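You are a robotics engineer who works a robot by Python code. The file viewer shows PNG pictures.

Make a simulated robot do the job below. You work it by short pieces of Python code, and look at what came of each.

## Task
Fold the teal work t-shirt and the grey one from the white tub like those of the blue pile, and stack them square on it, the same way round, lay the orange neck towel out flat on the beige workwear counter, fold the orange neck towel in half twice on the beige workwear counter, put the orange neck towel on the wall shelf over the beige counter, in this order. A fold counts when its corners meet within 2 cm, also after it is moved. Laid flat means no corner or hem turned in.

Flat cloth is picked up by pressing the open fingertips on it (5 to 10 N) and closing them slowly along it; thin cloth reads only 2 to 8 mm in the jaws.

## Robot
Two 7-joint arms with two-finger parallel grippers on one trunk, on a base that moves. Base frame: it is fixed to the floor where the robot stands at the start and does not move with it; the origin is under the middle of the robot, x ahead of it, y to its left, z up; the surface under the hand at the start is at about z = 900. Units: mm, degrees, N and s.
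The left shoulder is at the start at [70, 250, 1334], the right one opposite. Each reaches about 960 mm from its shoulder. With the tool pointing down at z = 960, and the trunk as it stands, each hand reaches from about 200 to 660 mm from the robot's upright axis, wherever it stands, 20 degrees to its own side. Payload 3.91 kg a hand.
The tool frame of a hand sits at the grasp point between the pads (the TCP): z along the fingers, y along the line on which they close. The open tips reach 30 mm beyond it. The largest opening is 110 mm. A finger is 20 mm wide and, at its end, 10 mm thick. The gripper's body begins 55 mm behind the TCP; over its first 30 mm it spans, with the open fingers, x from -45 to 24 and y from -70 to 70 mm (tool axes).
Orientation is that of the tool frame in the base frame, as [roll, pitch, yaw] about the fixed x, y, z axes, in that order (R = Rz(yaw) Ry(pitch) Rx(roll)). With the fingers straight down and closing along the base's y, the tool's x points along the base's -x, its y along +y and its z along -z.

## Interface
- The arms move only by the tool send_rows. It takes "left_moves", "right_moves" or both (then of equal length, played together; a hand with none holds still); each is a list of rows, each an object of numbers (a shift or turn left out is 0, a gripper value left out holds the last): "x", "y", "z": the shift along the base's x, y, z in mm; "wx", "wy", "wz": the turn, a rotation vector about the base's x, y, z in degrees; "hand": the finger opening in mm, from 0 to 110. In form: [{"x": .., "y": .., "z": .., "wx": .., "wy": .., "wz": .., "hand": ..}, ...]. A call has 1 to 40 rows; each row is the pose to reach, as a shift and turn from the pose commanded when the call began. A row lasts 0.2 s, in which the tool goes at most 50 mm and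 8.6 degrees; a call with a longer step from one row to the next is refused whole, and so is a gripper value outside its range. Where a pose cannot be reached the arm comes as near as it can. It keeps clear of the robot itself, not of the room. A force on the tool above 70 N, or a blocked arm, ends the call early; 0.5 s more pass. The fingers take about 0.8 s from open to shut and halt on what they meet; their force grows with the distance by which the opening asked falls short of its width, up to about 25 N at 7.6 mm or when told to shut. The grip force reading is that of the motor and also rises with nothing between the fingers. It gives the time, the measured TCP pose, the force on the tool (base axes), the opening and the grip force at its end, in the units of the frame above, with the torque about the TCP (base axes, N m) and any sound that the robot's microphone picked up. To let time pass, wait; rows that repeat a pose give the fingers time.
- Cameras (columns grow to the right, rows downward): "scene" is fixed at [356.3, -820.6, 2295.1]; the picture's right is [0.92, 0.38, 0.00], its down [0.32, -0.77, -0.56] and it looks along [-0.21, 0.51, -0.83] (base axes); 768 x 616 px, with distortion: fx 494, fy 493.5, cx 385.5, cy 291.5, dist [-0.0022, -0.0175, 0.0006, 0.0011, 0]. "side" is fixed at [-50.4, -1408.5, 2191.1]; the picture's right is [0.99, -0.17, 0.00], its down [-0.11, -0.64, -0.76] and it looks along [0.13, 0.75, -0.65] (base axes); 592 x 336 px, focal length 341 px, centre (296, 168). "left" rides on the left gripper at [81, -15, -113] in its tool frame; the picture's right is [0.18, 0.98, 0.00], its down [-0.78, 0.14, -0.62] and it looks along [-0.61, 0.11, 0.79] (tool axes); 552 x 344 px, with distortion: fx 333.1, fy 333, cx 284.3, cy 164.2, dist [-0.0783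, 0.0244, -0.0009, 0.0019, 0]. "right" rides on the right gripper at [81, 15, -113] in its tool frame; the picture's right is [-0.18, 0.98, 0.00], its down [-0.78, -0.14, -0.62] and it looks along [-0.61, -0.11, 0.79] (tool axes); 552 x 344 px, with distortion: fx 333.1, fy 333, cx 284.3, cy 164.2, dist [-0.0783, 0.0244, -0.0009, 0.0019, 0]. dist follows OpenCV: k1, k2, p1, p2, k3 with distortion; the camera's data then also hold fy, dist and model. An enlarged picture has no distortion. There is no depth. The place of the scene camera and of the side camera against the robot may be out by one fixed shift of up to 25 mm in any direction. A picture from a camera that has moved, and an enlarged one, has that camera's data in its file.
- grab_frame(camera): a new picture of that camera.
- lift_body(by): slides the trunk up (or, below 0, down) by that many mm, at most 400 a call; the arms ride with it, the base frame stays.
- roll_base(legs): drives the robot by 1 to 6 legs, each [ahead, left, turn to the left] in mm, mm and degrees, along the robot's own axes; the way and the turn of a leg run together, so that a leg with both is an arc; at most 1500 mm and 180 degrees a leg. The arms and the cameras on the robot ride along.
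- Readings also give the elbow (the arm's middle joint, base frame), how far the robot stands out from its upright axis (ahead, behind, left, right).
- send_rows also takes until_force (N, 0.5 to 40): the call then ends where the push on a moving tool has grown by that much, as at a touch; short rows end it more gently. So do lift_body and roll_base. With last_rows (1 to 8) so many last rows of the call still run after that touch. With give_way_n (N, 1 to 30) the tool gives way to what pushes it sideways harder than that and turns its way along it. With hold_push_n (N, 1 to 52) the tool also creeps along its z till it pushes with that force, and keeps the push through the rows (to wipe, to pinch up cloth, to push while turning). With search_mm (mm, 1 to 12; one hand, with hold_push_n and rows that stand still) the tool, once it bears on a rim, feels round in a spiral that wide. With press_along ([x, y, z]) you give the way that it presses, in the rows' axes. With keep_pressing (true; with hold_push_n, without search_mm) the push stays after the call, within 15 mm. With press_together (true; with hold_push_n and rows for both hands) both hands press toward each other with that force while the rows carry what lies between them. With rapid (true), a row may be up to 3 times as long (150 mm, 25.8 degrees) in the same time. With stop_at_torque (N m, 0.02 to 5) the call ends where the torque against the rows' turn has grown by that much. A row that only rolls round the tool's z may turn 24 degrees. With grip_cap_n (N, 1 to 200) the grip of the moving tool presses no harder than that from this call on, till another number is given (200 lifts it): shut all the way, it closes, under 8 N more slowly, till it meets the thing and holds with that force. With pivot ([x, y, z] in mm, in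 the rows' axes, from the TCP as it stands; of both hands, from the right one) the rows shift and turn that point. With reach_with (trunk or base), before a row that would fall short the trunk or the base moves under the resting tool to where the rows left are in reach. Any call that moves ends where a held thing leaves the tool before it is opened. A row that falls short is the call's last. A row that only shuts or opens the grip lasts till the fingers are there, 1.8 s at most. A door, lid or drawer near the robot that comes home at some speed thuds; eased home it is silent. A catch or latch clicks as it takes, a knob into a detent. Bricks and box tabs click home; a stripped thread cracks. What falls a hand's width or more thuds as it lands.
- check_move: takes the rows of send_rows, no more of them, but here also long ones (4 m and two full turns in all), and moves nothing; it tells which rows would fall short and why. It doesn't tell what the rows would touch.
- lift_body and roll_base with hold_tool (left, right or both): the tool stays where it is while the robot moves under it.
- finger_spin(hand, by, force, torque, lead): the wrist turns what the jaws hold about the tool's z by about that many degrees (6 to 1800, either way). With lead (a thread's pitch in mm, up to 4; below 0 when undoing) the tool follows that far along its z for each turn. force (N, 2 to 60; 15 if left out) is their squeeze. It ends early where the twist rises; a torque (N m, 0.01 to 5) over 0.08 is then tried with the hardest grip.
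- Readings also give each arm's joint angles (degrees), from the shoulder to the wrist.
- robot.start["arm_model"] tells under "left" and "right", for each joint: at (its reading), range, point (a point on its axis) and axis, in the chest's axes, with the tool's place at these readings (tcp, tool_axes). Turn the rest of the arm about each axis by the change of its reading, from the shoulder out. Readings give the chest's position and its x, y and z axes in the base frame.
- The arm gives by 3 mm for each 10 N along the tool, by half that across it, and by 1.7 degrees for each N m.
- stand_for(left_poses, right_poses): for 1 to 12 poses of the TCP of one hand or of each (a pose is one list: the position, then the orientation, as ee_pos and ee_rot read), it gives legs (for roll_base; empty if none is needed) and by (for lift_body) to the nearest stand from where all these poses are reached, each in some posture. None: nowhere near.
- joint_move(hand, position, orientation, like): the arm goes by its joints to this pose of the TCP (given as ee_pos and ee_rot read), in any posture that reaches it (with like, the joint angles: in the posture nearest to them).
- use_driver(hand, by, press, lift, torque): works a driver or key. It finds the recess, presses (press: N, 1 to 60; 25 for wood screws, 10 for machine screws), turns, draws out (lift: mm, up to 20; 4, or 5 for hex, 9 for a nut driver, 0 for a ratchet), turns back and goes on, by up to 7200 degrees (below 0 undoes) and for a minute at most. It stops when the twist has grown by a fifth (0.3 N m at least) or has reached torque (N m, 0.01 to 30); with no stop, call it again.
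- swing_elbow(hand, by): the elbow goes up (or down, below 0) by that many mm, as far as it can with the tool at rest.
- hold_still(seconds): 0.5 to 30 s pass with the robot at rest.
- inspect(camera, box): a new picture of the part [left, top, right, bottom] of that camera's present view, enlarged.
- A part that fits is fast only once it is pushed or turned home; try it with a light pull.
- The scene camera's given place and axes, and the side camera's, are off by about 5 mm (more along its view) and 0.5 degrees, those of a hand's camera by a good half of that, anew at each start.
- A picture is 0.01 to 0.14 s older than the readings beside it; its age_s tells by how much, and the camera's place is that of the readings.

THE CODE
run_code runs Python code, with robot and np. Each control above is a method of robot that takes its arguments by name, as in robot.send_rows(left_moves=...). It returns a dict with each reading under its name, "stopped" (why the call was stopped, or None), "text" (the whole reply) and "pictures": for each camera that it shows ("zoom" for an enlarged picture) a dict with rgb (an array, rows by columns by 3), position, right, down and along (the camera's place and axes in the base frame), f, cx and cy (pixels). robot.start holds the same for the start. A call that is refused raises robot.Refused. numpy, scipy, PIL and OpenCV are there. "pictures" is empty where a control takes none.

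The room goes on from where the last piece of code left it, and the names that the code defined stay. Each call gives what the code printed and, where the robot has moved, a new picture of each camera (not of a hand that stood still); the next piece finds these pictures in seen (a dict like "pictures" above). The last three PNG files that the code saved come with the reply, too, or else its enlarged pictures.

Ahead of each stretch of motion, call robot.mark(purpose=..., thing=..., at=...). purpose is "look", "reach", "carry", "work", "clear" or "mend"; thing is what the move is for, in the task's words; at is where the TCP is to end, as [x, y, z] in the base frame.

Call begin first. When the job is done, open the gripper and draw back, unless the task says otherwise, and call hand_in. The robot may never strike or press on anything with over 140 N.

Request:
begin()

```text
The code runs in /workdir/runs/start0.
clock: 0.0
left_ee_pos: [393.7, 158.1, 1513.5]
left_ee_rot: [180.0, 0.1, -179.9]
left_ft_force: [0.0, 0.0, 0.0]
left_wrist_torque: [0.0, 0.0, 0.0]
left_width: 109.9
left_grip_force: 0.2
left_joint angles: [153.7, 37.7, -108.6, 105.7, 142.6, -99.8, 64.4]
left_elbow: [220.9, 479.1, 1624.9]
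right_ee_pos: [440.0, -241.0, 1000.6]
right_ee_rot: [179.8, 0.2, -179.9]
right_ft_force: [0.0, 0.0, 0.0]
right_wrist_torque: [0.0, 0.0, 0.0]
right_width: 109.9
right_grip_force: 0.0
right_joint angles: [42.0, 52.8, -58.1, 124.9, 62.6, -97.4, 62.1]
right_elbow: [248.9, -558.0, 1151.1]
trunk travel left (down, up): [-769.0, 171.0]
robot x, y, heading: [1.6, -1.0, -0.1]
stands out: [490.0, 290.0, 560.0, 640.0]
chest position: [3.9, -0.5, 1333.4]
chest axes: [[1.0, 0.0, -0.0029], [0.0, 1.0, 0.0004], [0.0029, -0.0004, 1.0]]
at 0 s; pictures: scene, right, left, side
```

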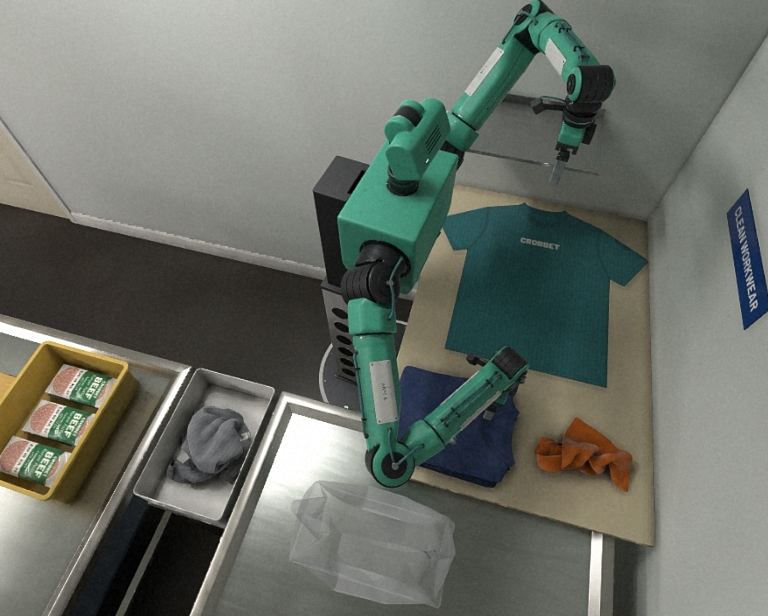

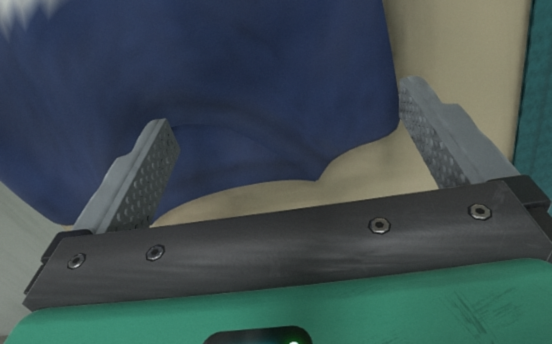

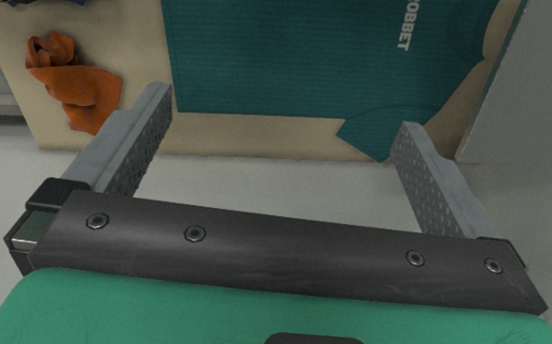

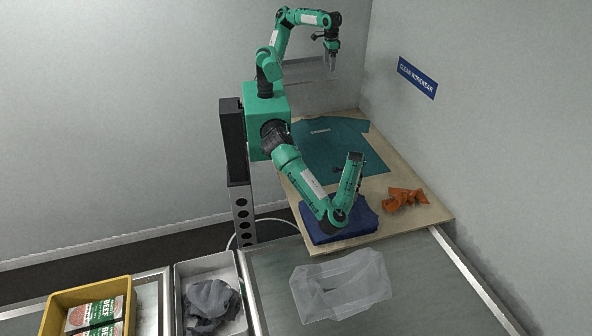

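```python
import json
print(robot.start.keys())
for k,v in robot.start.items():
    if k not in ('pictures','text'): print(k, v)
for c,p in robot.start['pictures'].items():
    print(c,{k:(v if k!='rgb' else v.shape) for k,v in p.items()})
a=robot.inspect(camera='scene',box=[380,330,580,500])
b=robot.inspect(camera='scene',box=[400,170,680,400])
c=robot.inspect(camera='scene',box=[120,350,320,540])
print(a['text'])
print({k:(v if k!='rgb' else v.shape) for k,v in a['pictures']['zoom'].items()})
```

```text
dict_keys(['stopped', 'text', 'clock', 'left_ee_pos', 'left_ee_rot', 'left_ft_force', 'left_wrist_torque', 'left_width', 'left_grip_force', 'left_joint angles', 'left_elbow', 'right_ee_pos', 'right_ee_rot', 'right_ft_force', 'right_wrist_torque', 'right_width', 'right_grip_force', 'right_joint angles', 'right_elbow', 'trunk travel left (down, up)', 'robot x, y, heading', 'stands out', 'chest position', 'chest axes', 'pictures', 'arm_model'])
stopped None
clock 0.0
left_ee_pos [393.7, 158.1, 1513.5]
left_ee_rot [180.0, 0.1, -179.9]
left_ft_force [0.0, 0.0, 0.0]
left_wrist_torque [0.0, 0.0, 0.0]
left_width 109.9
left_grip_force 0.2
left_joint angles [153.7, 37.7, -108.6, 105.7, 142.6, -99.8, 64.4]
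left_elbow [220.9, 479.1, 1624.9]
right_ee_pos [440.0, -241.0, 1000.6]
right_ee_rot [179.8, 0.2, -179.9]
right_ft_force [0.0, 0.0, 0.0]
right_wrist_torque [0.0, 0.0, 0.0]
right_width 109.9
right_grip_force 0.0
right_joint angles [42.0, 52.8, -58.1, 124.9, 62.6, -97.4, 62.1]
right_elbow [248.9, -558.0, 1151.1]
trunk travel left (down, up) [-769.0, 171.0]
robot x, y, heading [1.6, -1.0, -0.1]
stands out [490.0, 290.0, 560.0, 640.0]
chest position [3.9, -0.5, 1333.4]
chest axes [[1.0, 0.0, -0.0029], [0.0, 1.0, 0.0004], [0.0029, -0.0004, 1.0]]
arm_model {'left': {'at': [153.74, 37.66, -108.55, 105.7, 142.64, -99.81, 64.35], 'range': [[-66.0, 170.0], [-23.0, 147.0], [-147.0, 147.0], [2.0, 144.0], [-164.0, 164.0], [-115.0, 115.0], [-172.0, 172.0]], 'point': [[66.2, 174.9, 0.5], [66.2, 250.5, 0.4], [108.0, 323.8, 85.7], [216.3, 480.0, 292.3], [276.4, 382.5, 328.7], [383.6, 159.2, 372.4], [384.0, 159.2, 317.4]], 'axis': [[0.0, -1.0, 0.0004], [-0.8981, 0.0002, 0.4398], [-0.3482, -0.6112, -0.7108], [0.7659, 0.2517, -0.5916], [-0.4261, 0.8878, -0.1739], [-0.901, -0.4339, -0.0075], [-0.0083, -0.0001, 1.0]], 'slides': [False, False, False, False, False, False, False], 'tcp': [385.1, 159.2, 182.4], 'tool_axes': [[-1.0, -0.0011, -0.0083], [-0.0011, 1.0, 0.0], [0.0083, 0.0001, -1.0]]}, 'right': {'at': [42.03, 52.83, -58.07, 124.89, 62.56, -97.42, 62.05], 'range': [[-66.0, 170.0], [-23.0, 147.0], [-147.0, 147.0], [2.0, 144.0], [-164.0, 164.0], [-115.0, 115.0], [-172.0, 172.0]], 'point': [[66.2, -173.9, 0.6], [66.2, -249.5, 0.6], [114.9, -345.2, -53.1], [245.4, -558.1, -181.3], [316.4, -461.5, -174.2], [432.6, -241.0, -139.9], [433.1, -240.8, -194.9]], 'axis': [[0.0, -1.0, 0.0004], [-0.7409, -0.0002, -0.6716], [0.4058, -0.797, -0.4474], [0.3458, -0.3192, 0.8823], [0.4618, 0.8765, 0.1361],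 [0.8843, -0.4669, 0.0068], [0.0093, 0.003, -1.0]], 'slides': [False, False, False, False, False, False, False], 'tcp': [434.4, -240.4, -329.9], 'tool_axes': [[-1.0, -0.0019, -0.0093], [-0.002, 1.0, 0.003], [0.0093, 0.003, -1.0]]}}
scene {'position': array([ 356.3, -820.6, 2295.1]), 'right': array([0.9231, 0.3845, 0.    ]), 'down': array([ 0.3195, -0.7669, -0.5566]), 'along': array([-0.214 ,  0.5138, -0.8308]), 'f': 494.0, 'cx': 385.5, 'cy': 291.5, 'fy': 493.5, 'dist': array([-0.0022, -0.0175,  0.0006,  0.0011,  0.    ]), 'model': 'radial', 'age_s': 0.025, 'rgb': (616, 768, 3)}
right {'position': array([ 359.6, -227.5, 1113.1]), 'right': array([0.1768, 0.9842, 0.0037]), 'down': array([ 0.7733, -0.1413,  0.618 ]), 'along': array([ 0.6089, -0.1064, -0.7862]), 'f': 333.1, 'cx': 284.3, 'cy': 164.2, 'fy': 333.0, 'dist': array([-0.0783,  0.0244, -0.0009,  0.0019,  0.    ]), 'model': 'radial', 'age_s': 0.027, 'rgb': (344, 552, 3)}
left {'position': array([ 312.7,  144.4, 1625.6]), 'right': array([-1.789e-01,  9.839e-01, -4.000e-04]), 'down': array([0.7737, 0.1409, 0.6178]), 'along': array([ 0.6078,  0.1103, -0.7864]), 'f': 333.1, 'cx': 284.3, 'cy': 164.2, 'fy': 333.0, 'dist': array([-0.0783,  0.0244, -0.0009,  0.0019,  0.    ]), 'model': 'radial', 'age_s': 0.022, 'rgb': (344, 552, 3)}
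side {'position': array([  -50.4, -1408.5,  2191.1]), 'right': array([ 0.9858, -0.1677,  0.    ]), 'down': array([-0.1085, -0.6377, -0.7626]), 'along': array([ 0.1279,  0.7518, -0.6468]), 'f': 340.8, 'cx': 296.0, 'cy': 168.0, 'age_s': 0.043, 'rgb': (336, 592, 3)}
3.60 times; it has an f, cx and cy of its own
{'position': array([ 356.3, -820.6, 2295.1]), 'right': array([0.9231, 0.3845, 0.    ]), 'down': array([ 0.3195, -0.7669, -0.5566]), 'along': array([-0.214 ,  0.5138, -0.8308]), 'f': 1780.7, 'cx': 43.3, 'cy': -138.7, 'age_s': 0.025, 'rgb': (614, 768, 3)}
at 0 s; pictures: 002_zoom.png, 003_zoom.png, 004_zoom.png
```

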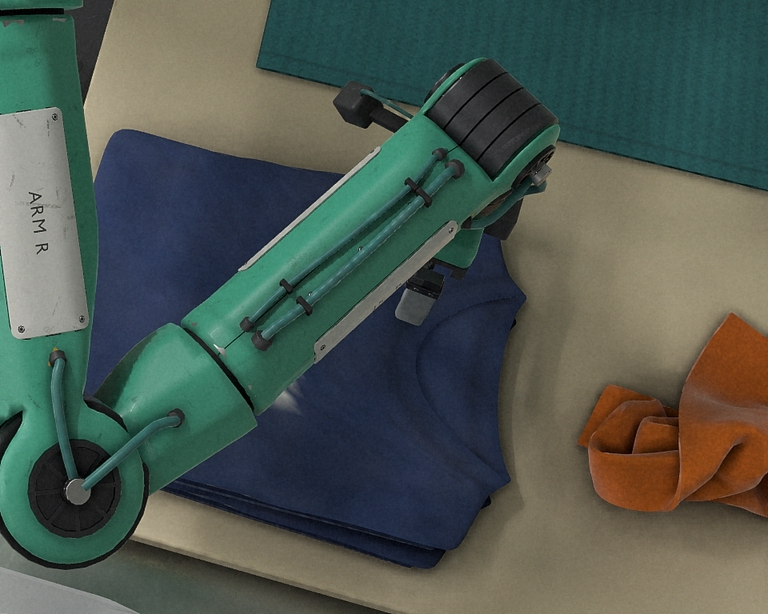

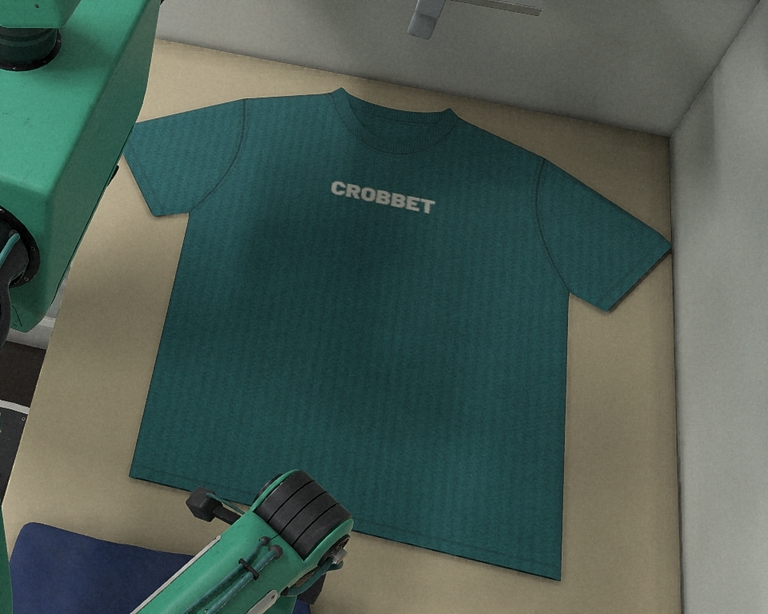

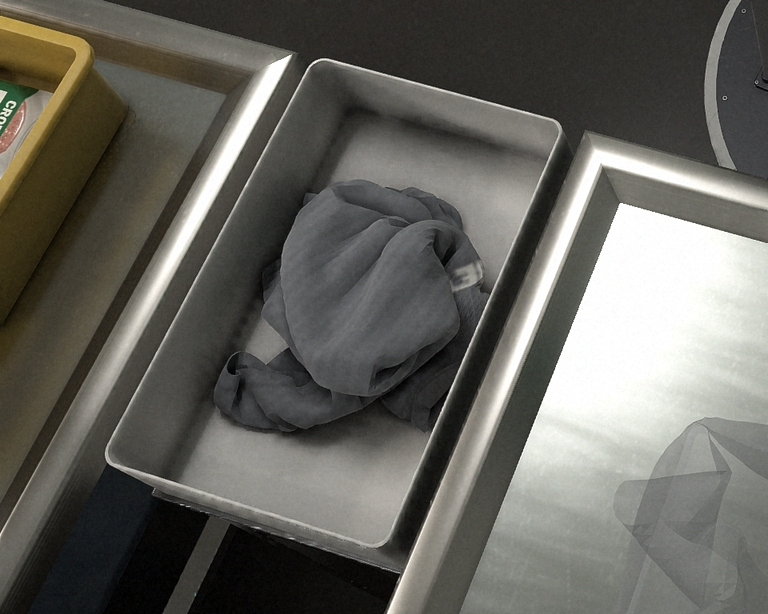

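```python
import time, cv2
from PIL import Image
from scipy.spatial.transform import Rotation as Rot
def ray(p,u,v):
    fx=p['f'];fy=p.get('fy',fx)
    if p.get('dist') is not None:
        K=np.array([[fx,0,p['cx']],[0,fy,p['cy']],[0,0,1.]])
        x,y=cv2.undistortPoints(np.array([[[u,v]]],float),K,np.array(p['dist'],float))[0,0]
    else: x,y=(u-p['cx'])/fx,(v-p['cy'])/fy
    d=np.array(p['right'])*x+np.array(p['down'])*y+np.array(p['along'])
    return np.array(p['position'],float),d/np.linalg.norm(d)
def onz(p,u,v,z=900):
    o,d=ray(p,u,v); return o+d*(z-o[2])/d[2]
def proj(p,P):
    P=np.asarray(P,float)-p['position']
    z=P@p['along']; x=P@p['right']/z; y=P@p['down']/z
    if p.get('dist') is not None:
        k1,k2,p1,p2,k3=p['dist']; r2=x*x+y*y
        s=1+k1*r2+k2*r2*r2+k3*r2**3
        x,y=x*s+2*p1*x*y+p2*(r2+2*x*x), y*s+p1*(r2+2*y*y)+2*p2*x*y
    return np.stack([p['f']*x+p['cx'],p.get('fy',p['f'])*y+p['cy']],-1)
def tri(*obs):
    A=np.zeros((3,3));b=np.zeros(3);R=[]
    for p,u,v in obs:
        o,d=ray(p,u,v);M=np.eye(3)-np.outer(d,d);A+=M;b+=M@o;R.append((o,M))
    X=np.linalg.solve(A,b)
    return X,[float(np.linalg.norm(M@(X-o))) for o,M in R]
def ortho(p,xr,yr,z=900,s=1.0,name=None,grid=100,gain=1.0):
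    # picture: x to the right, y up
    xs=np.arange(xr[0],xr[1],1/s); ys=np.arange(yr[1],yr[0],-1/s)
    X,Y=np.meshgrid(xs,ys); P=np.stack([X,Y,np.full_like(X,z)],-1)
    uv=proj(p,P).astype(np.float32)
    im=cv2.remap(p['rgb'],uv[...,0],uv[...,1],cv2.INTER_CUBIC)
    im=np.clip(im.astype(float)*gain,0,255).astype(np.uint8)
    raw=im.copy()
    if grid:
        ov=im.copy()
        for x in range(int(np.ceil(xr[0]/grid)*grid),int(xr[1]),grid):
            u=int(round((x-xr[0])*s)); cv2.line(ov,(u,0),(u,im.shape[0]),(255,255,0),1)
        for y in range(int(np.ceil(yr[0]/grid)*grid),int(yr[1]),grid):
            v=int(round((yr[1]-y)*s)); cv2.line(ov,(0,v),(im.shape[1],v),(255,255,0),1)
        im=cv2.addWeighted(im,0.75,ov,0.25,0)
        for x in range(int(np.ceil(xr[0]/grid)*grid),int(xr[1]),grid):
            u=int(round((x-xr[0])*s)); cv2.putText(im,str(x),(u+2,12),0,0.4,(255,255,255),1)
        for y in range(int(np.ceil(yr[0]/grid)*grid),int(yr[1]),grid):
            v=int(round((yr[1]-y)*s)); cv2.putText(im,str(y),(2,v-2),0,0.4,(255,255,255),1)
    if name: Image.fromarray(im).save(name)
    return raw
S0=robot.start['pictures']
z1=robot.inspect(camera='scene',box=[370,160,690,560])['pictures']['zoom']
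ortho(z1,(100,1100),(-600,800),900,0.75,'o1.png',gain=1.3)
z2=robot.inspect(camera='side',box=[260,100,470,260])['pictures']['zoom']
ortho(z2,(100,1100),(-600,800),900,0.75,'o2.png',gain=1.3)
z3=robot.inspect(camera='side',box=[265,35,365,115])['pictures']['zoom']
Image.fromarray(z3['rgb']).save('z3.png')
```

```text
at 0 s; pictures: o1.png, o2.png, z3.png
```

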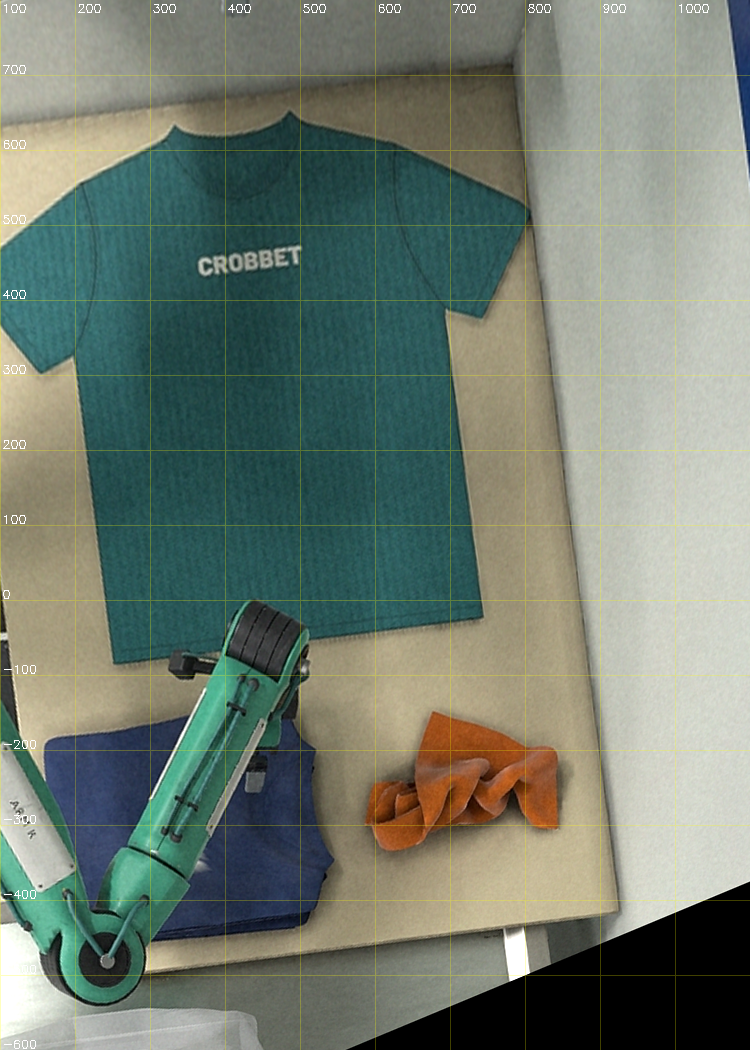

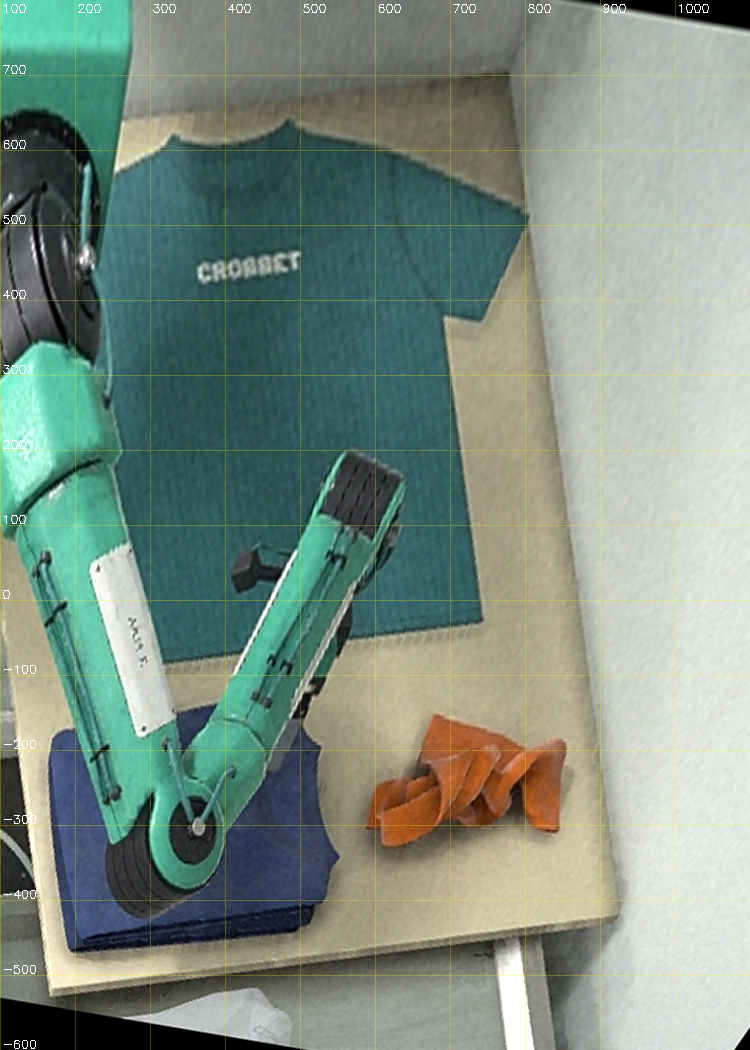

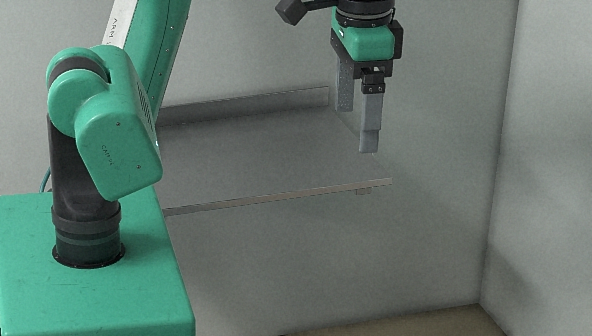

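```python
za=robot.inspect(camera='scene',box=[430,410,530,495])['pictures']['zoom']
zb=robot.inspect(camera='side',box=[290,188,390,250])['pictures']['zoom']
zc=robot.inspect(camera='left',box=[0,0,552,200])['pictures']['zoom']
def save(im,name,gain=1.0,gamma=1.0,scale=1):
    if isinstance(im,dict): im=im['rgb']
    x=np.clip(255*((im/255.)**gamma)*gain,0,255).astype(np.uint8)
    if scale!=1: x=cv2.resize(x,None,fx=scale,fy=scale,interpolation=cv2.INTER_CUBIC)
    Image.fromarray(x).save(name)
save(za,'a.png',1.2,0.7);save(zb,'b.png',1.2,0.7,1.5);save(zc,'c.png',1.1,0.8,1.5)
```

```text
at 0 s; pictures: a.png, b.png, c.png
```

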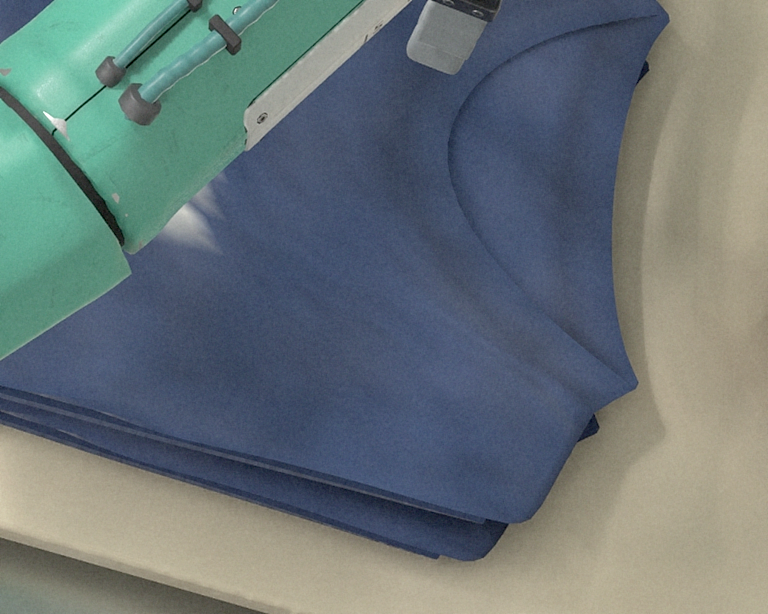

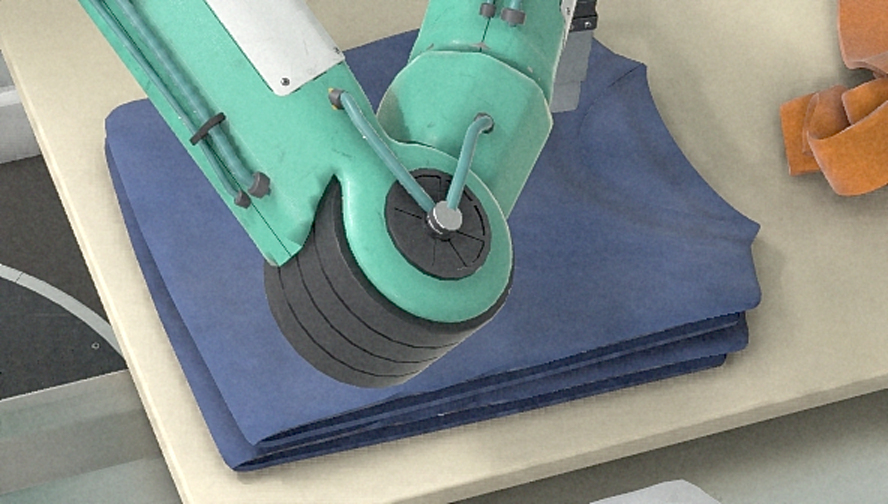

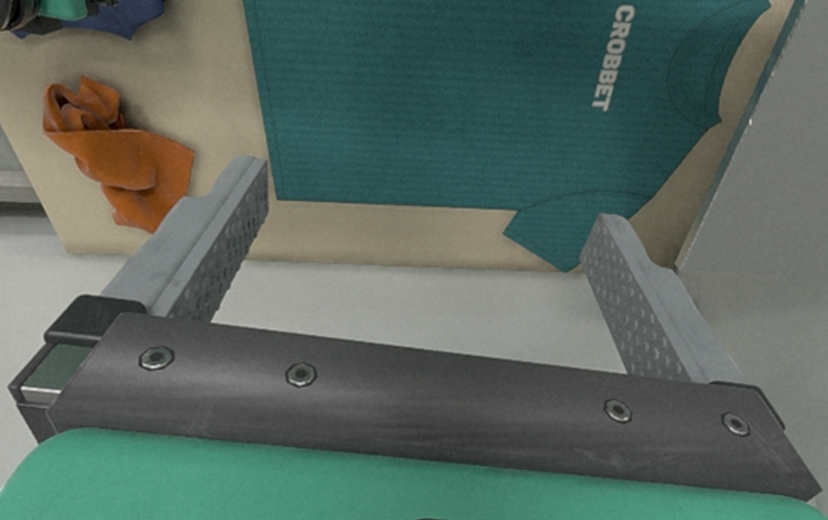

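```python
sh1=robot.inspect(camera='scene',box=[450,70,630,200])['pictures']['zoom']
tb2=robot.inspect(camera='side',box=[150,235,290,336])['pictures']['zoom']
save(sh1,'a.png',1.2,0.8); save(tb2,'b.png',1.1,0.8,1.5)
print(tb2['rgb'].shape)
zt=robot.inspect(camera='scene',box=[520,400,650,504])['pictures']['zoom']; save(zt,'c.png',1.1,0.8)
tb1=c['pictures']['zoom']; pl1=a['pictures']['zoom']; ts1=b['pictures']['zoom']
```

```text
(336, 592, 3)
at 0 s; pictures: a.png, b.png, c.png
```

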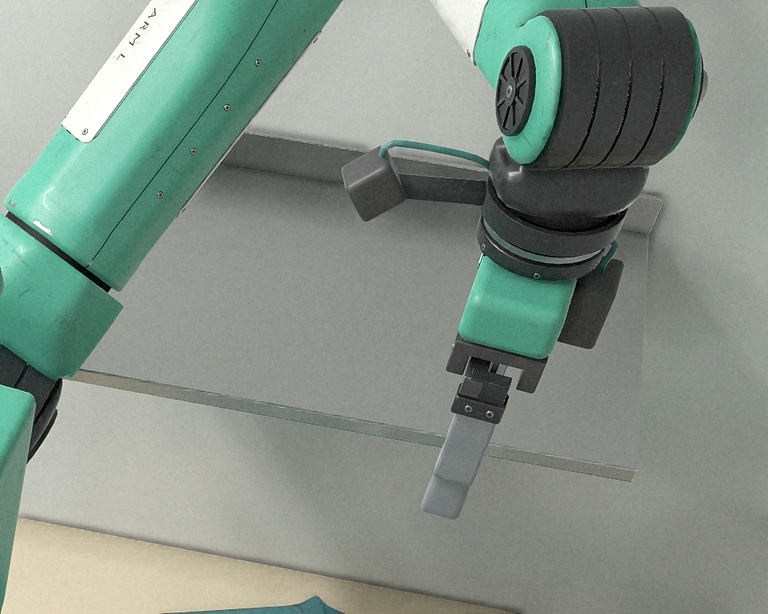

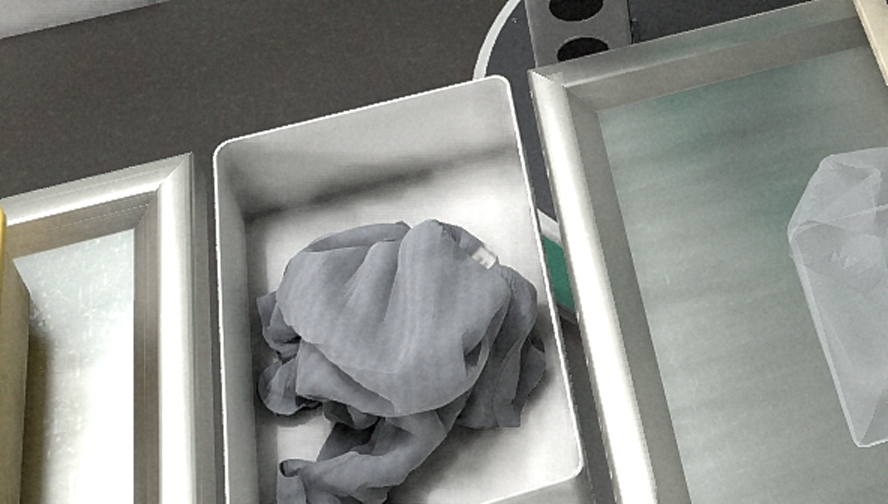

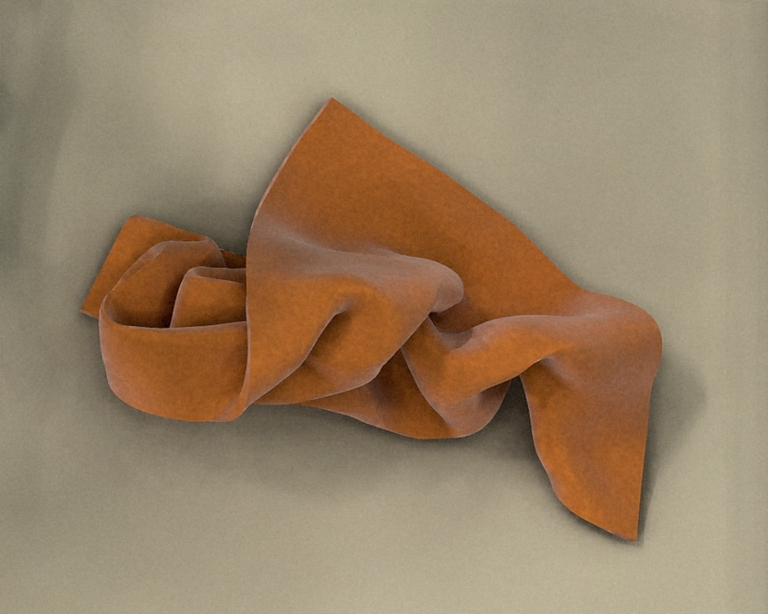

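```python
np.set_printoptions(precision=1,suppress=True,linewidth=160)
print('shelf front right top',tri((sh1,636,470),(z3,392,178)))
print('shelf back right top of lip',tri((sh1,663,198),(z3,329,86)))
print('shelf back right',tri((sh1,650,234),(z3,329,105)))
print('tub corners',tri((tb1,318,60),(tb2,217/1.5,147/1.5)),tri((tb1,560,122),(tb2,508/1.5,76/1.5)),tri((tb1,385,547),(tb2,581/1.5,474/1.5)))
print('grey print',tri((tb1,466,275),(tb2,483/1.5,256/1.5)))
print('steel corner',tri((tb1,585,131),(tb2,529/1.5,69/1.5)))
print('pile collar',tri((za,637,385),(zb,759/1.5,226/1.5)),tri((za,669,13),(zb,645/1.5,64/1.5)))
L=S0['left']
pts={'hemL':(130,476),'hemR':(560,580),'pitR':(569,292),'cuffR0':(610,311),'cuffR1':(672,247),'shR':(545,158),'neckR':(452,108),'neckL':(342,87),'shL':(245,99),'cuffL0':(156,216),'pitL':(189,212)}
T0={k:onz(ts1,*v,903) for k,v in pts.items()}
for k,v in T0.items(): print(k,v)
print('left cam hemR',onz(zc,276/1.5,199/1.5,903),'cuffR0',onz(zc,503/1.5,233/1.5,903),'cuffR1',onz(zc,566/1.5,272/1.5,903),'neckR',onz(zc,721/1.5,121/1.5,903))
print(tri((ts1,560,580),(zc,276/1.5,199/1.5)),tri((ts1,610,311),(zc,503/1.5,233/1.5)),tri((ts1,452,108),(zc,721/1.5,121/1.5)))
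```

```text
shelf front right top (array([ 515.9,  431.8, 1284.9]), [1.4724141509620703, 1.472414150962066])
shelf back right top of lip (array([ 482.5,  693. , 1317.8]), [1.965972657132085, 1.9659726571323461])
shelf back right (array([ 483.9,  691.9, 1287.7]), [1.787978900985359, 1.7879789009854463])
tub corners (array([-443.9, -434.4,  861.8]), [2.0397100695561954, 2.0397100695561172]) (array([-183.8, -404.8,  871.6]), [5.857828415948732, 5.857828415948697]) (array([-136.7, -784.6,  862. ]), [2.3987071889414633, 2.3987071889413447])
grey print (array([-214.3, -553.7,  812.7]), [2.608866509826946, 2.6088665098268855])
steel corner (array([-161.6, -400.5,  868.4]), [2.3653986811141317, 2.3653986811141015])
pile collar (array([ 545.8, -352.2,  911.7]), [1.8085201866322858, 1.808520186632362]) (array([ 521.8, -204.2,  910.2]), [2.434833353879115, 2.434833353878994])
hemL [253.3 -86.4 903. ]
hemR [743.2 -24.3 903. ]
pitR [692.5 385.3 903. ]
cuffR0 [745.6 375.1 903. ]
cuffR1 [807.6 512.5 903. ]
shR [627.1 605.6 903. ]
neckR [488.9 650.1 903. ]
neckL [333.6 630.1 903. ]
shL [210.3 553.1 903. ]
cuffL0 [159.1 299.1 903. ]
pitL [198.2 322.9 903. ]
left cam hemR [755.4 -44.9 903. ] cuffR0 [752.7 360.2 903. ] cuffR1 [817.7 504.9 903. ] neckR [492.7 636.  903. ]
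(array([737.5, -38.4, 929.3]), [1.6554223497512333, 1.6554223497513674]) (array([738.1, 353.1, 928. ]), [0.5556705003534259, 0.5556705003533542]) (array([484.9, 613.3, 937.2]), [0.8386862079205404, 0.8386862079205315])
at 0 s; pictures: none, as the robot has not moved
```

```python
f1=robot.inspect(camera='scene',box=[530,130,600,190])['pictures']['zoom']
f2=robot.inspect(camera='side',box=[305,45,355,80])['pictures']['zoom']
f3=robot.inspect(camera='scene',box=[460,380,520,430])['pictures']['zoom']
def fingers(pos,rot,w):
    R=Rot.from_euler('xyz',rot,degrees=True).as_matrix(); out=[]
    for s in (-1,1):
        out.append([np.array(pos)+R@np.array([dx,s*(w/2+dy),30]) for dx,dy in ((-10,0),(10,0),(10,10),(-10,10))])
    return np.array(out)
def draw(p,polys,name,scale=1,gamma=0.8):
    im=np.clip(255*((p['rgb']/255.)**gamma),0,255).astype(np.uint8)
    if scale!=1: im=cv2.resize(im,None,fx=scale,fy=scale,interpolation=cv2.INTER_CUBIC)
    for q in polys:
        uv=(proj(p,np.array(q))+0.5)*scale-0.5
        if len(uv)==1: cv2.circle(im,tuple(int(round(t)) for t in uv[0]),3,(255,0,0),1)
        else: cv2.polylines(im,[np.round(uv).astype(np.int32)],True,(255,0,0),1)
    Image.fromarray(im).save(name)
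st=robot.start
FL=fingers(st['left_ee_pos'],st['left_ee_rot'],110);FR=fingers(st['right_ee_pos'],st['right_ee_rot'],110)
draw(f1,FL,'a.png');draw(f2,FL,'b.png',1.5);draw(f3,FR,'c.png')
print(FL[0],proj(f1,FL[0]),proj(f2,FL[0])*1.5,FR[0],proj(f3,FR[0]))
```

```text
[[ 403.8  103.1 1483.5]
 [ 383.8  103.1 1483.5]
 [ 383.9   93.1 1483.5]
 [ 403.9   93.1 1483.5]] [[318.5 582.7]
 [230.6 558.8]
 [221.2 587.8]
 [309.5 611.9]] [[531.6 364.2]
 [473.8 368.7]
 [481.3 381.3]
 [539.3 376.8]] [[ 450.2 -295.9  970.4]
 [ 430.2 -295.9  970.4]
 [ 430.2 -305.9  970.3]
 [ 450.2 -305.9  970.4]] [[397.7 552.6]
 [310.9 519. ]
 [298.2 559.7]
 [385.4 593.5]]
at 0 s; pictures: a.png, b.png, c.png
```

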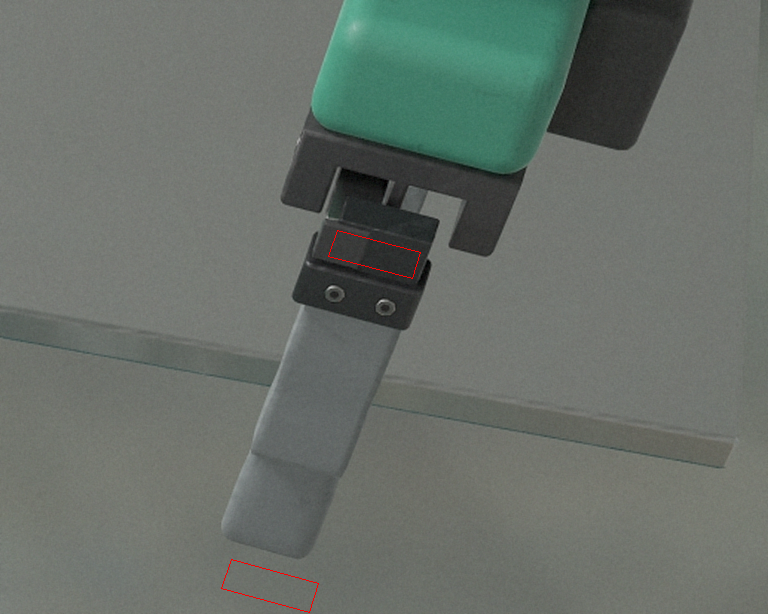

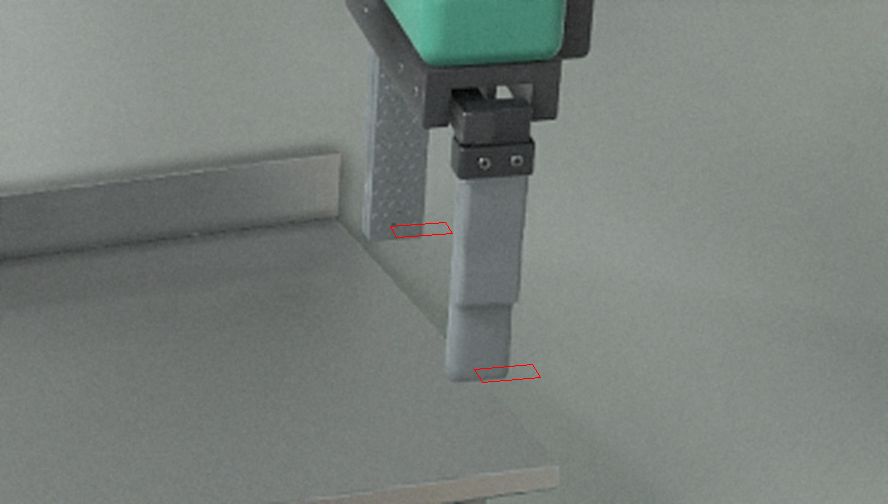

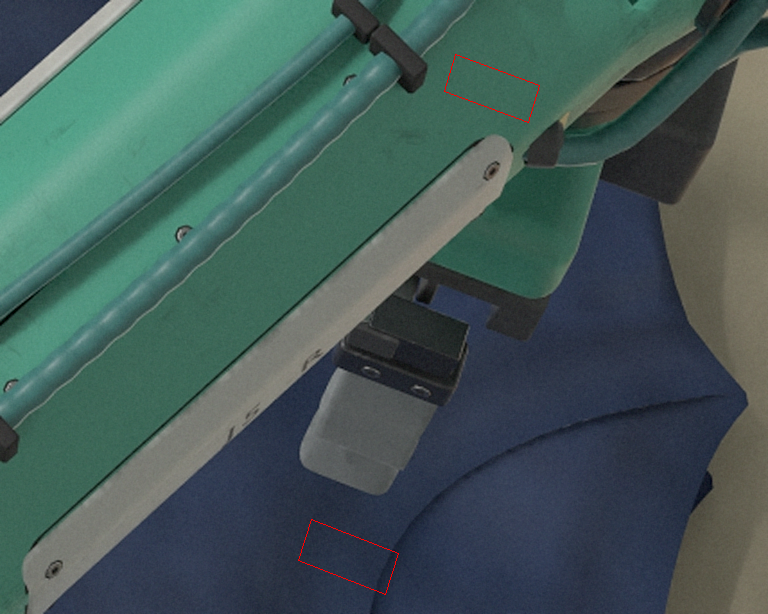

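```python
from scipy.optimize import least_squares
obs=[(f1,'scene',FL[0][2:4].mean(0),(264,549)),(f3,'scene',FR[0][2:4].mean(0),(341,481)),
     (f2,'side',FL[0][2:4].mean(0),(478/1.5,379/1.5)),(f2,'side',FL[1][0:2].mean(0),(397/1.5,237.5/1.5))]
def res(d):
    r=[]
    for p,cn,P,uv in obs:
        o,dr=ray(p,*uv); M=np.eye(3)-np.outer(dr,dr); r+=list(M@(P-o-d))
    return np.array(r)
sol=least_squares(res,np.zeros(3)); print(sol.x,res(sol.x).reshape(-1,3))
Rr=S0['right']
print('right cam pile collar',onz(Rr,320,181,915),onz(Rr,320,181,925),' corner',onz(Rr,398,128,915))
for z in (905,915,925): print(z,onz(za,669,13,z-sol.x[2])+sol.x,onz(Rr,320,181,z))
```

```text
[  3.9 -25.6  10.5] [[-0.6 -1.  -1.2]
 [ 1.7  0.3  0.2]
 [-0.1  0.2  0.4]
 [-1.   0.5  0.6]]
right cam pile collar [ 534.7 -229.6  915. ] [ 525.8 -229.5  925. ]  corner [ 495.5 -170.   915. ]
905 [ 525.7 -221.3  905. ] [ 543.5 -229.7  905. ]
915 [ 524.5 -225.8  915. ] [ 534.7 -229.6  915. ]
925 [ 523.3 -230.2  925. ] [ 525.8 -229.5  925. ]
at 0 s; pictures: none, as the robot has not moved
```

```python
SHIFT={'scene':np.array([3.9,-25.6,10.5]),'side':np.array([3.9,-25.6,10.5])}
def fix(p,cam):
    q=dict(p)
    if cam in SHIFT: q['position']=np.array(p['position'])+SHIFT[cam]
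    return q
def zoom(cam,box): return fix(robot.inspect(camera=cam,box=[int(t) for t in box])['pictures']['zoom'],cam)
def grab(cam): return fix(robot.grab_frame(camera=cam)['pictures'][cam],cam)
TH=np.radians(7.1); RC=np.array([[np.cos(TH),-np.sin(TH),0],[np.sin(TH),np.cos(TH),0],[0,0,1]])
def W(c): return np.asarray(c,float)@RC.T      # counter frame -> base frame
def C(w): return np.asarray(w,float)@RC        # base frame -> counter frame
def cc(p):
    q=dict(p)
    for k in ('position','right','down','along'): q[k]=C(p[k])
    return q
q1=zoom('scene',[500,190,590,262]); q2=zoom('scene',[570,220,660,292]); q3=zoom('scene',[540,330,630,402])
save(q1,'a.png',1.3,0.7);save(q2,'b.png',1.3,0.7)
ortho(cc(fix(z1,'scene')),(50,950),(-620,650),902,0.85,'c.png',gain=1.3,grid=50)
```

```text
at 0 s; pictures: a.png, b.png, c.png
```

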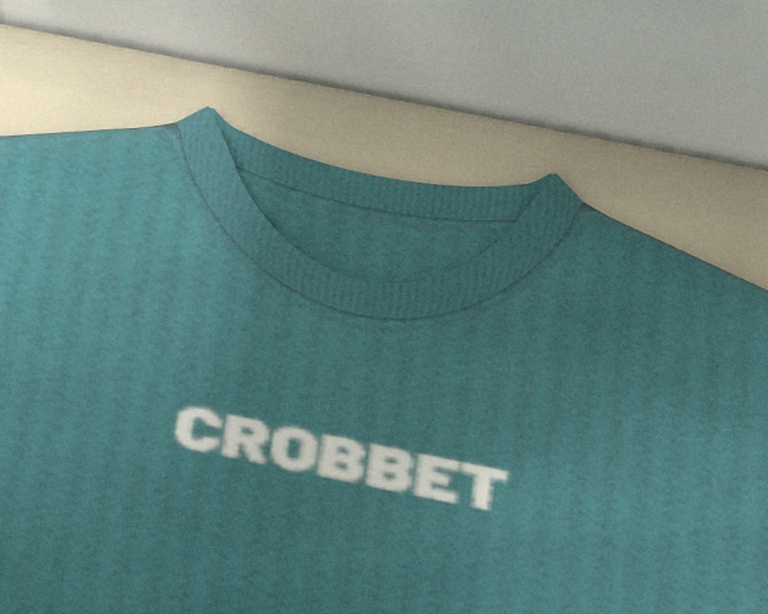

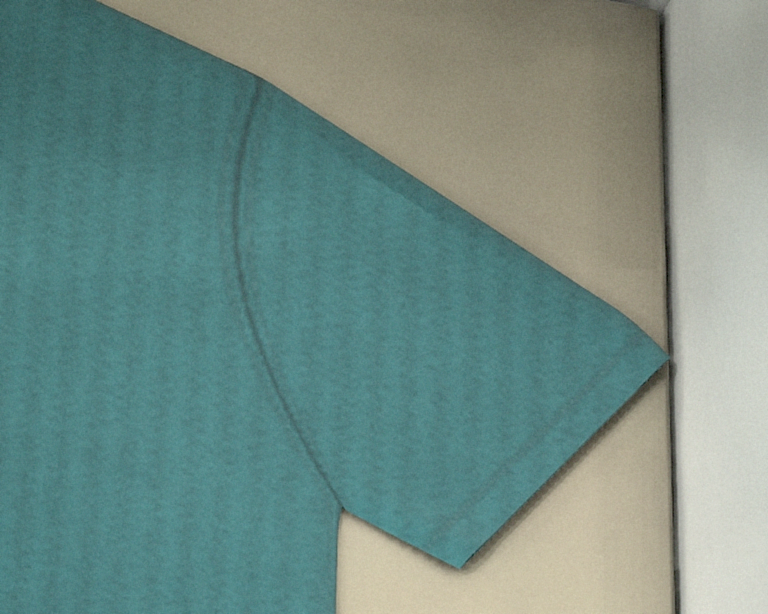

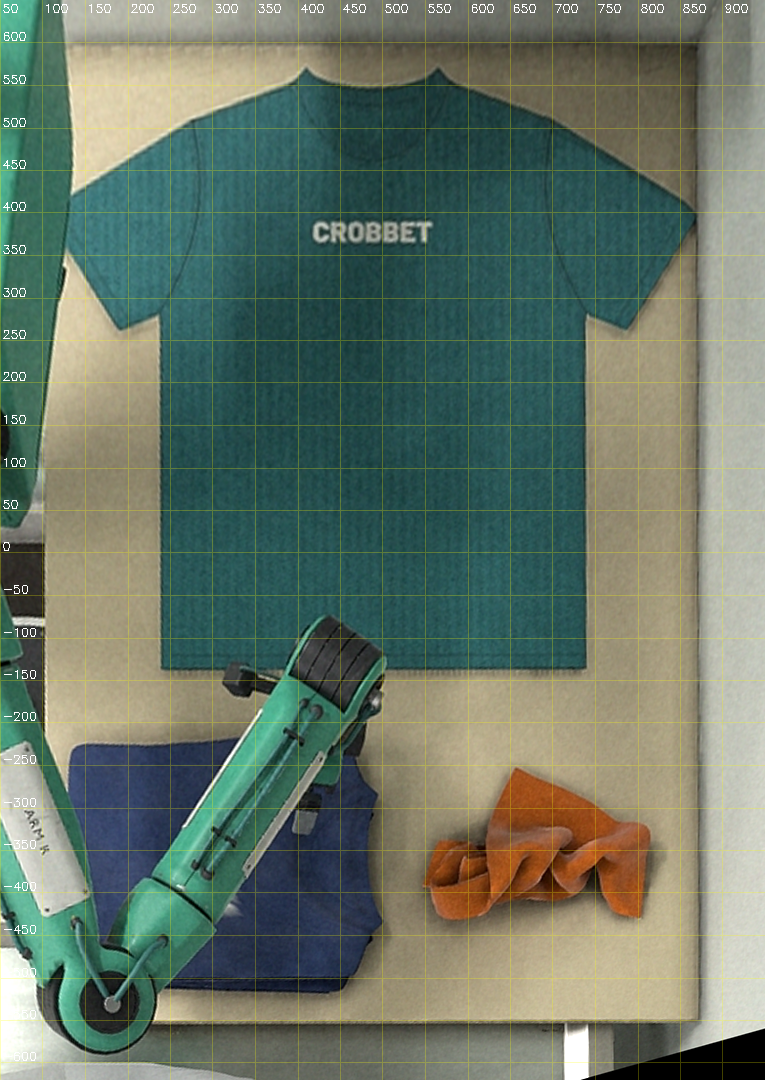

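```python
AM=robot.start['arm_model']
def fk(side,q,chest=None):
    m=AM[side]; R=np.eye(3); t=np.zeros(3); pts=[]; axs=[]
    for i in range(7):
        p=np.array(m['point'][i]); ax=np.array(m['axis'][i]); ax=ax/np.linalg.norm(ax)
        pts.append(R@p+t); axs.append(R@ax)
        Ri=Rot.from_rotvec(ax*np.radians(q[i]-m['at'][i])).as_matrix()
        t=t+R@(p-Ri@p); R=R@Ri
    tcp=R@np.array(m['tcp'])+t; Rt=R@np.array(m['tool_axes']).T
    pts=np.array(pts);axs=np.array(axs)
    if chest is not None:
        cp,cR=chest; pts=pts@cR.T+cp; axs=axs@cR.T; tcp=cR@tcp+cp; Rt=cR@Rt
    return tcp,Rt,pts,axs
def chest_of(r): return np.array(r['chest position']),np.array(r['chest axes']).T
for s in ('left','right'):
    t,R,p,ax=fk(s,st[s+'_joint angles'],chest_of(st)); print(t,st[s+'_ee_pos'],p[3],st[s+'_elbow'])
    print('zero pose',fk(s,[0,0,0,0,0,0,0])[0],fk(s,[0]*7)[1].round(2),fk(s,[0]*7)[2],fk(s,[0]*7)[3].round(2))
r=robot.check_move(left_moves=[{'x':0,'y':-50,'z':-500}])
print(r)
r=robot.check_move(right_moves=[{'x':500,'y':0,'z':0}])
print(r['text'])
print(robot.stand_for(left_poses=[list(W([350,520,930]))+[180,0,-83]],right_poses=[list(W([350,-120,930]))+[180,0,97]]))
```

```text
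[ 390.   159.  1514.4] [393.7, 158.1, 1513.5] [ 221.2  479.6 1625. ] [220.9, 479.1, 1624.9]
zero pose [  68.8  250.  -959.5] [[-1.  0.  0.]
 [ 0.  1. -0.]
 [-0. -0. -1.]] [[  66.2  174.9    0.5]
 [  66.2  250.5    0.5]
 [  66.5  250.4 -119.5]
 [  87.3  250.2 -399.4]
 [  67.6  250.2 -518. ]
 [  68.3  250.1 -769.5]
 [  68.5  250.  -824.5]] [[ 0. -1.  0.]
 [ 1.  0.  0.]
 [-0.  0.  1.]
 [-0. -1.  0.]
 [-0.  0.  1.]
 [-0. -1.  0.]
 [-0.  0.  1.]]
[ 436.9 -240.3 1001.8] [440.0, -241.0, 1000.6] [ 248.8 -558.4 1150.9] [248.9, -558.0, 1151.1]
zero pose [  69.  -249.8 -959.5] [[-1.  0.  0.]
 [ 0.  1. -0.]
 [-0. -0. -1.]] [[  66.2 -173.9    0.6]
 [  66.2 -249.5    0.6]
 [  66.5 -249.6 -119.4]
 [  87.3 -249.6 -399.4]
 [  67.6 -249.7 -517.9]
 [  68.4 -249.8 -769.5]
 [  68.6 -249.8 -824.5]] [[ 0. -1.  0.]
 [-1.  0. -0.]
 [ 0. -0. -1.]
 [ 0. -1.  0.]
 [ 0. -0. -1.]
 [ 0. -1.  0.]
 [ 0. -0. -1.]]
{'stopped': None, 'text': 'every row is in reach', 'every row is in reach': '', 'pictures': {}}
right hand would fall short: row 1 (row 1: joint 4 at its end (1 is at the shoulder); short by 111.0 mm and 0.0 degrees; no clear posture reaches the last pose from here; it does with the base 200.0 mm ahead and 0.0 to the left; with reach_with the robot looks for a place from which the rows are in reach)
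{'stopped': None, 'text': 'legs: []\nby: 0.0', 'legs': [], 'by': 0.0, 'pictures': {}}
at 0 s; pictures: scene, side
```

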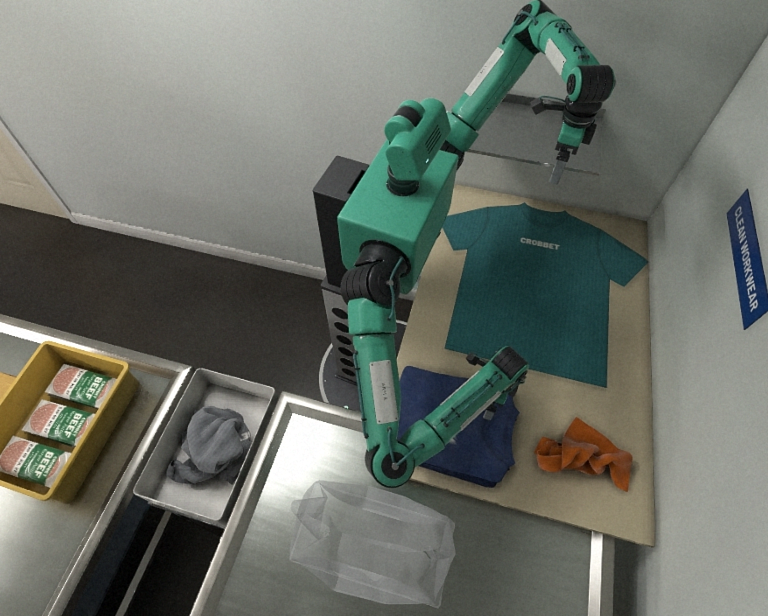

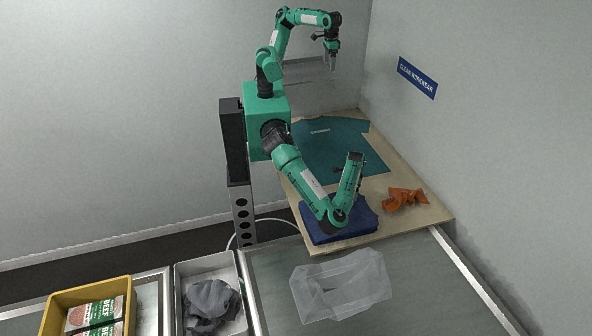

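```python
g1=zoom('scene',[290,130,480,420]); g2=zoom('side',[190,60,340,270]); g3=zoom('scene',[420,60,540,170])
save(g1,'a.png',1.2,0.7);save(g2,'b.png',1.2,0.7,1.8);save(g3,'c.png',1.2,0.7)
```

```text
at 0 s; pictures: a.png, b.png, c.png
```

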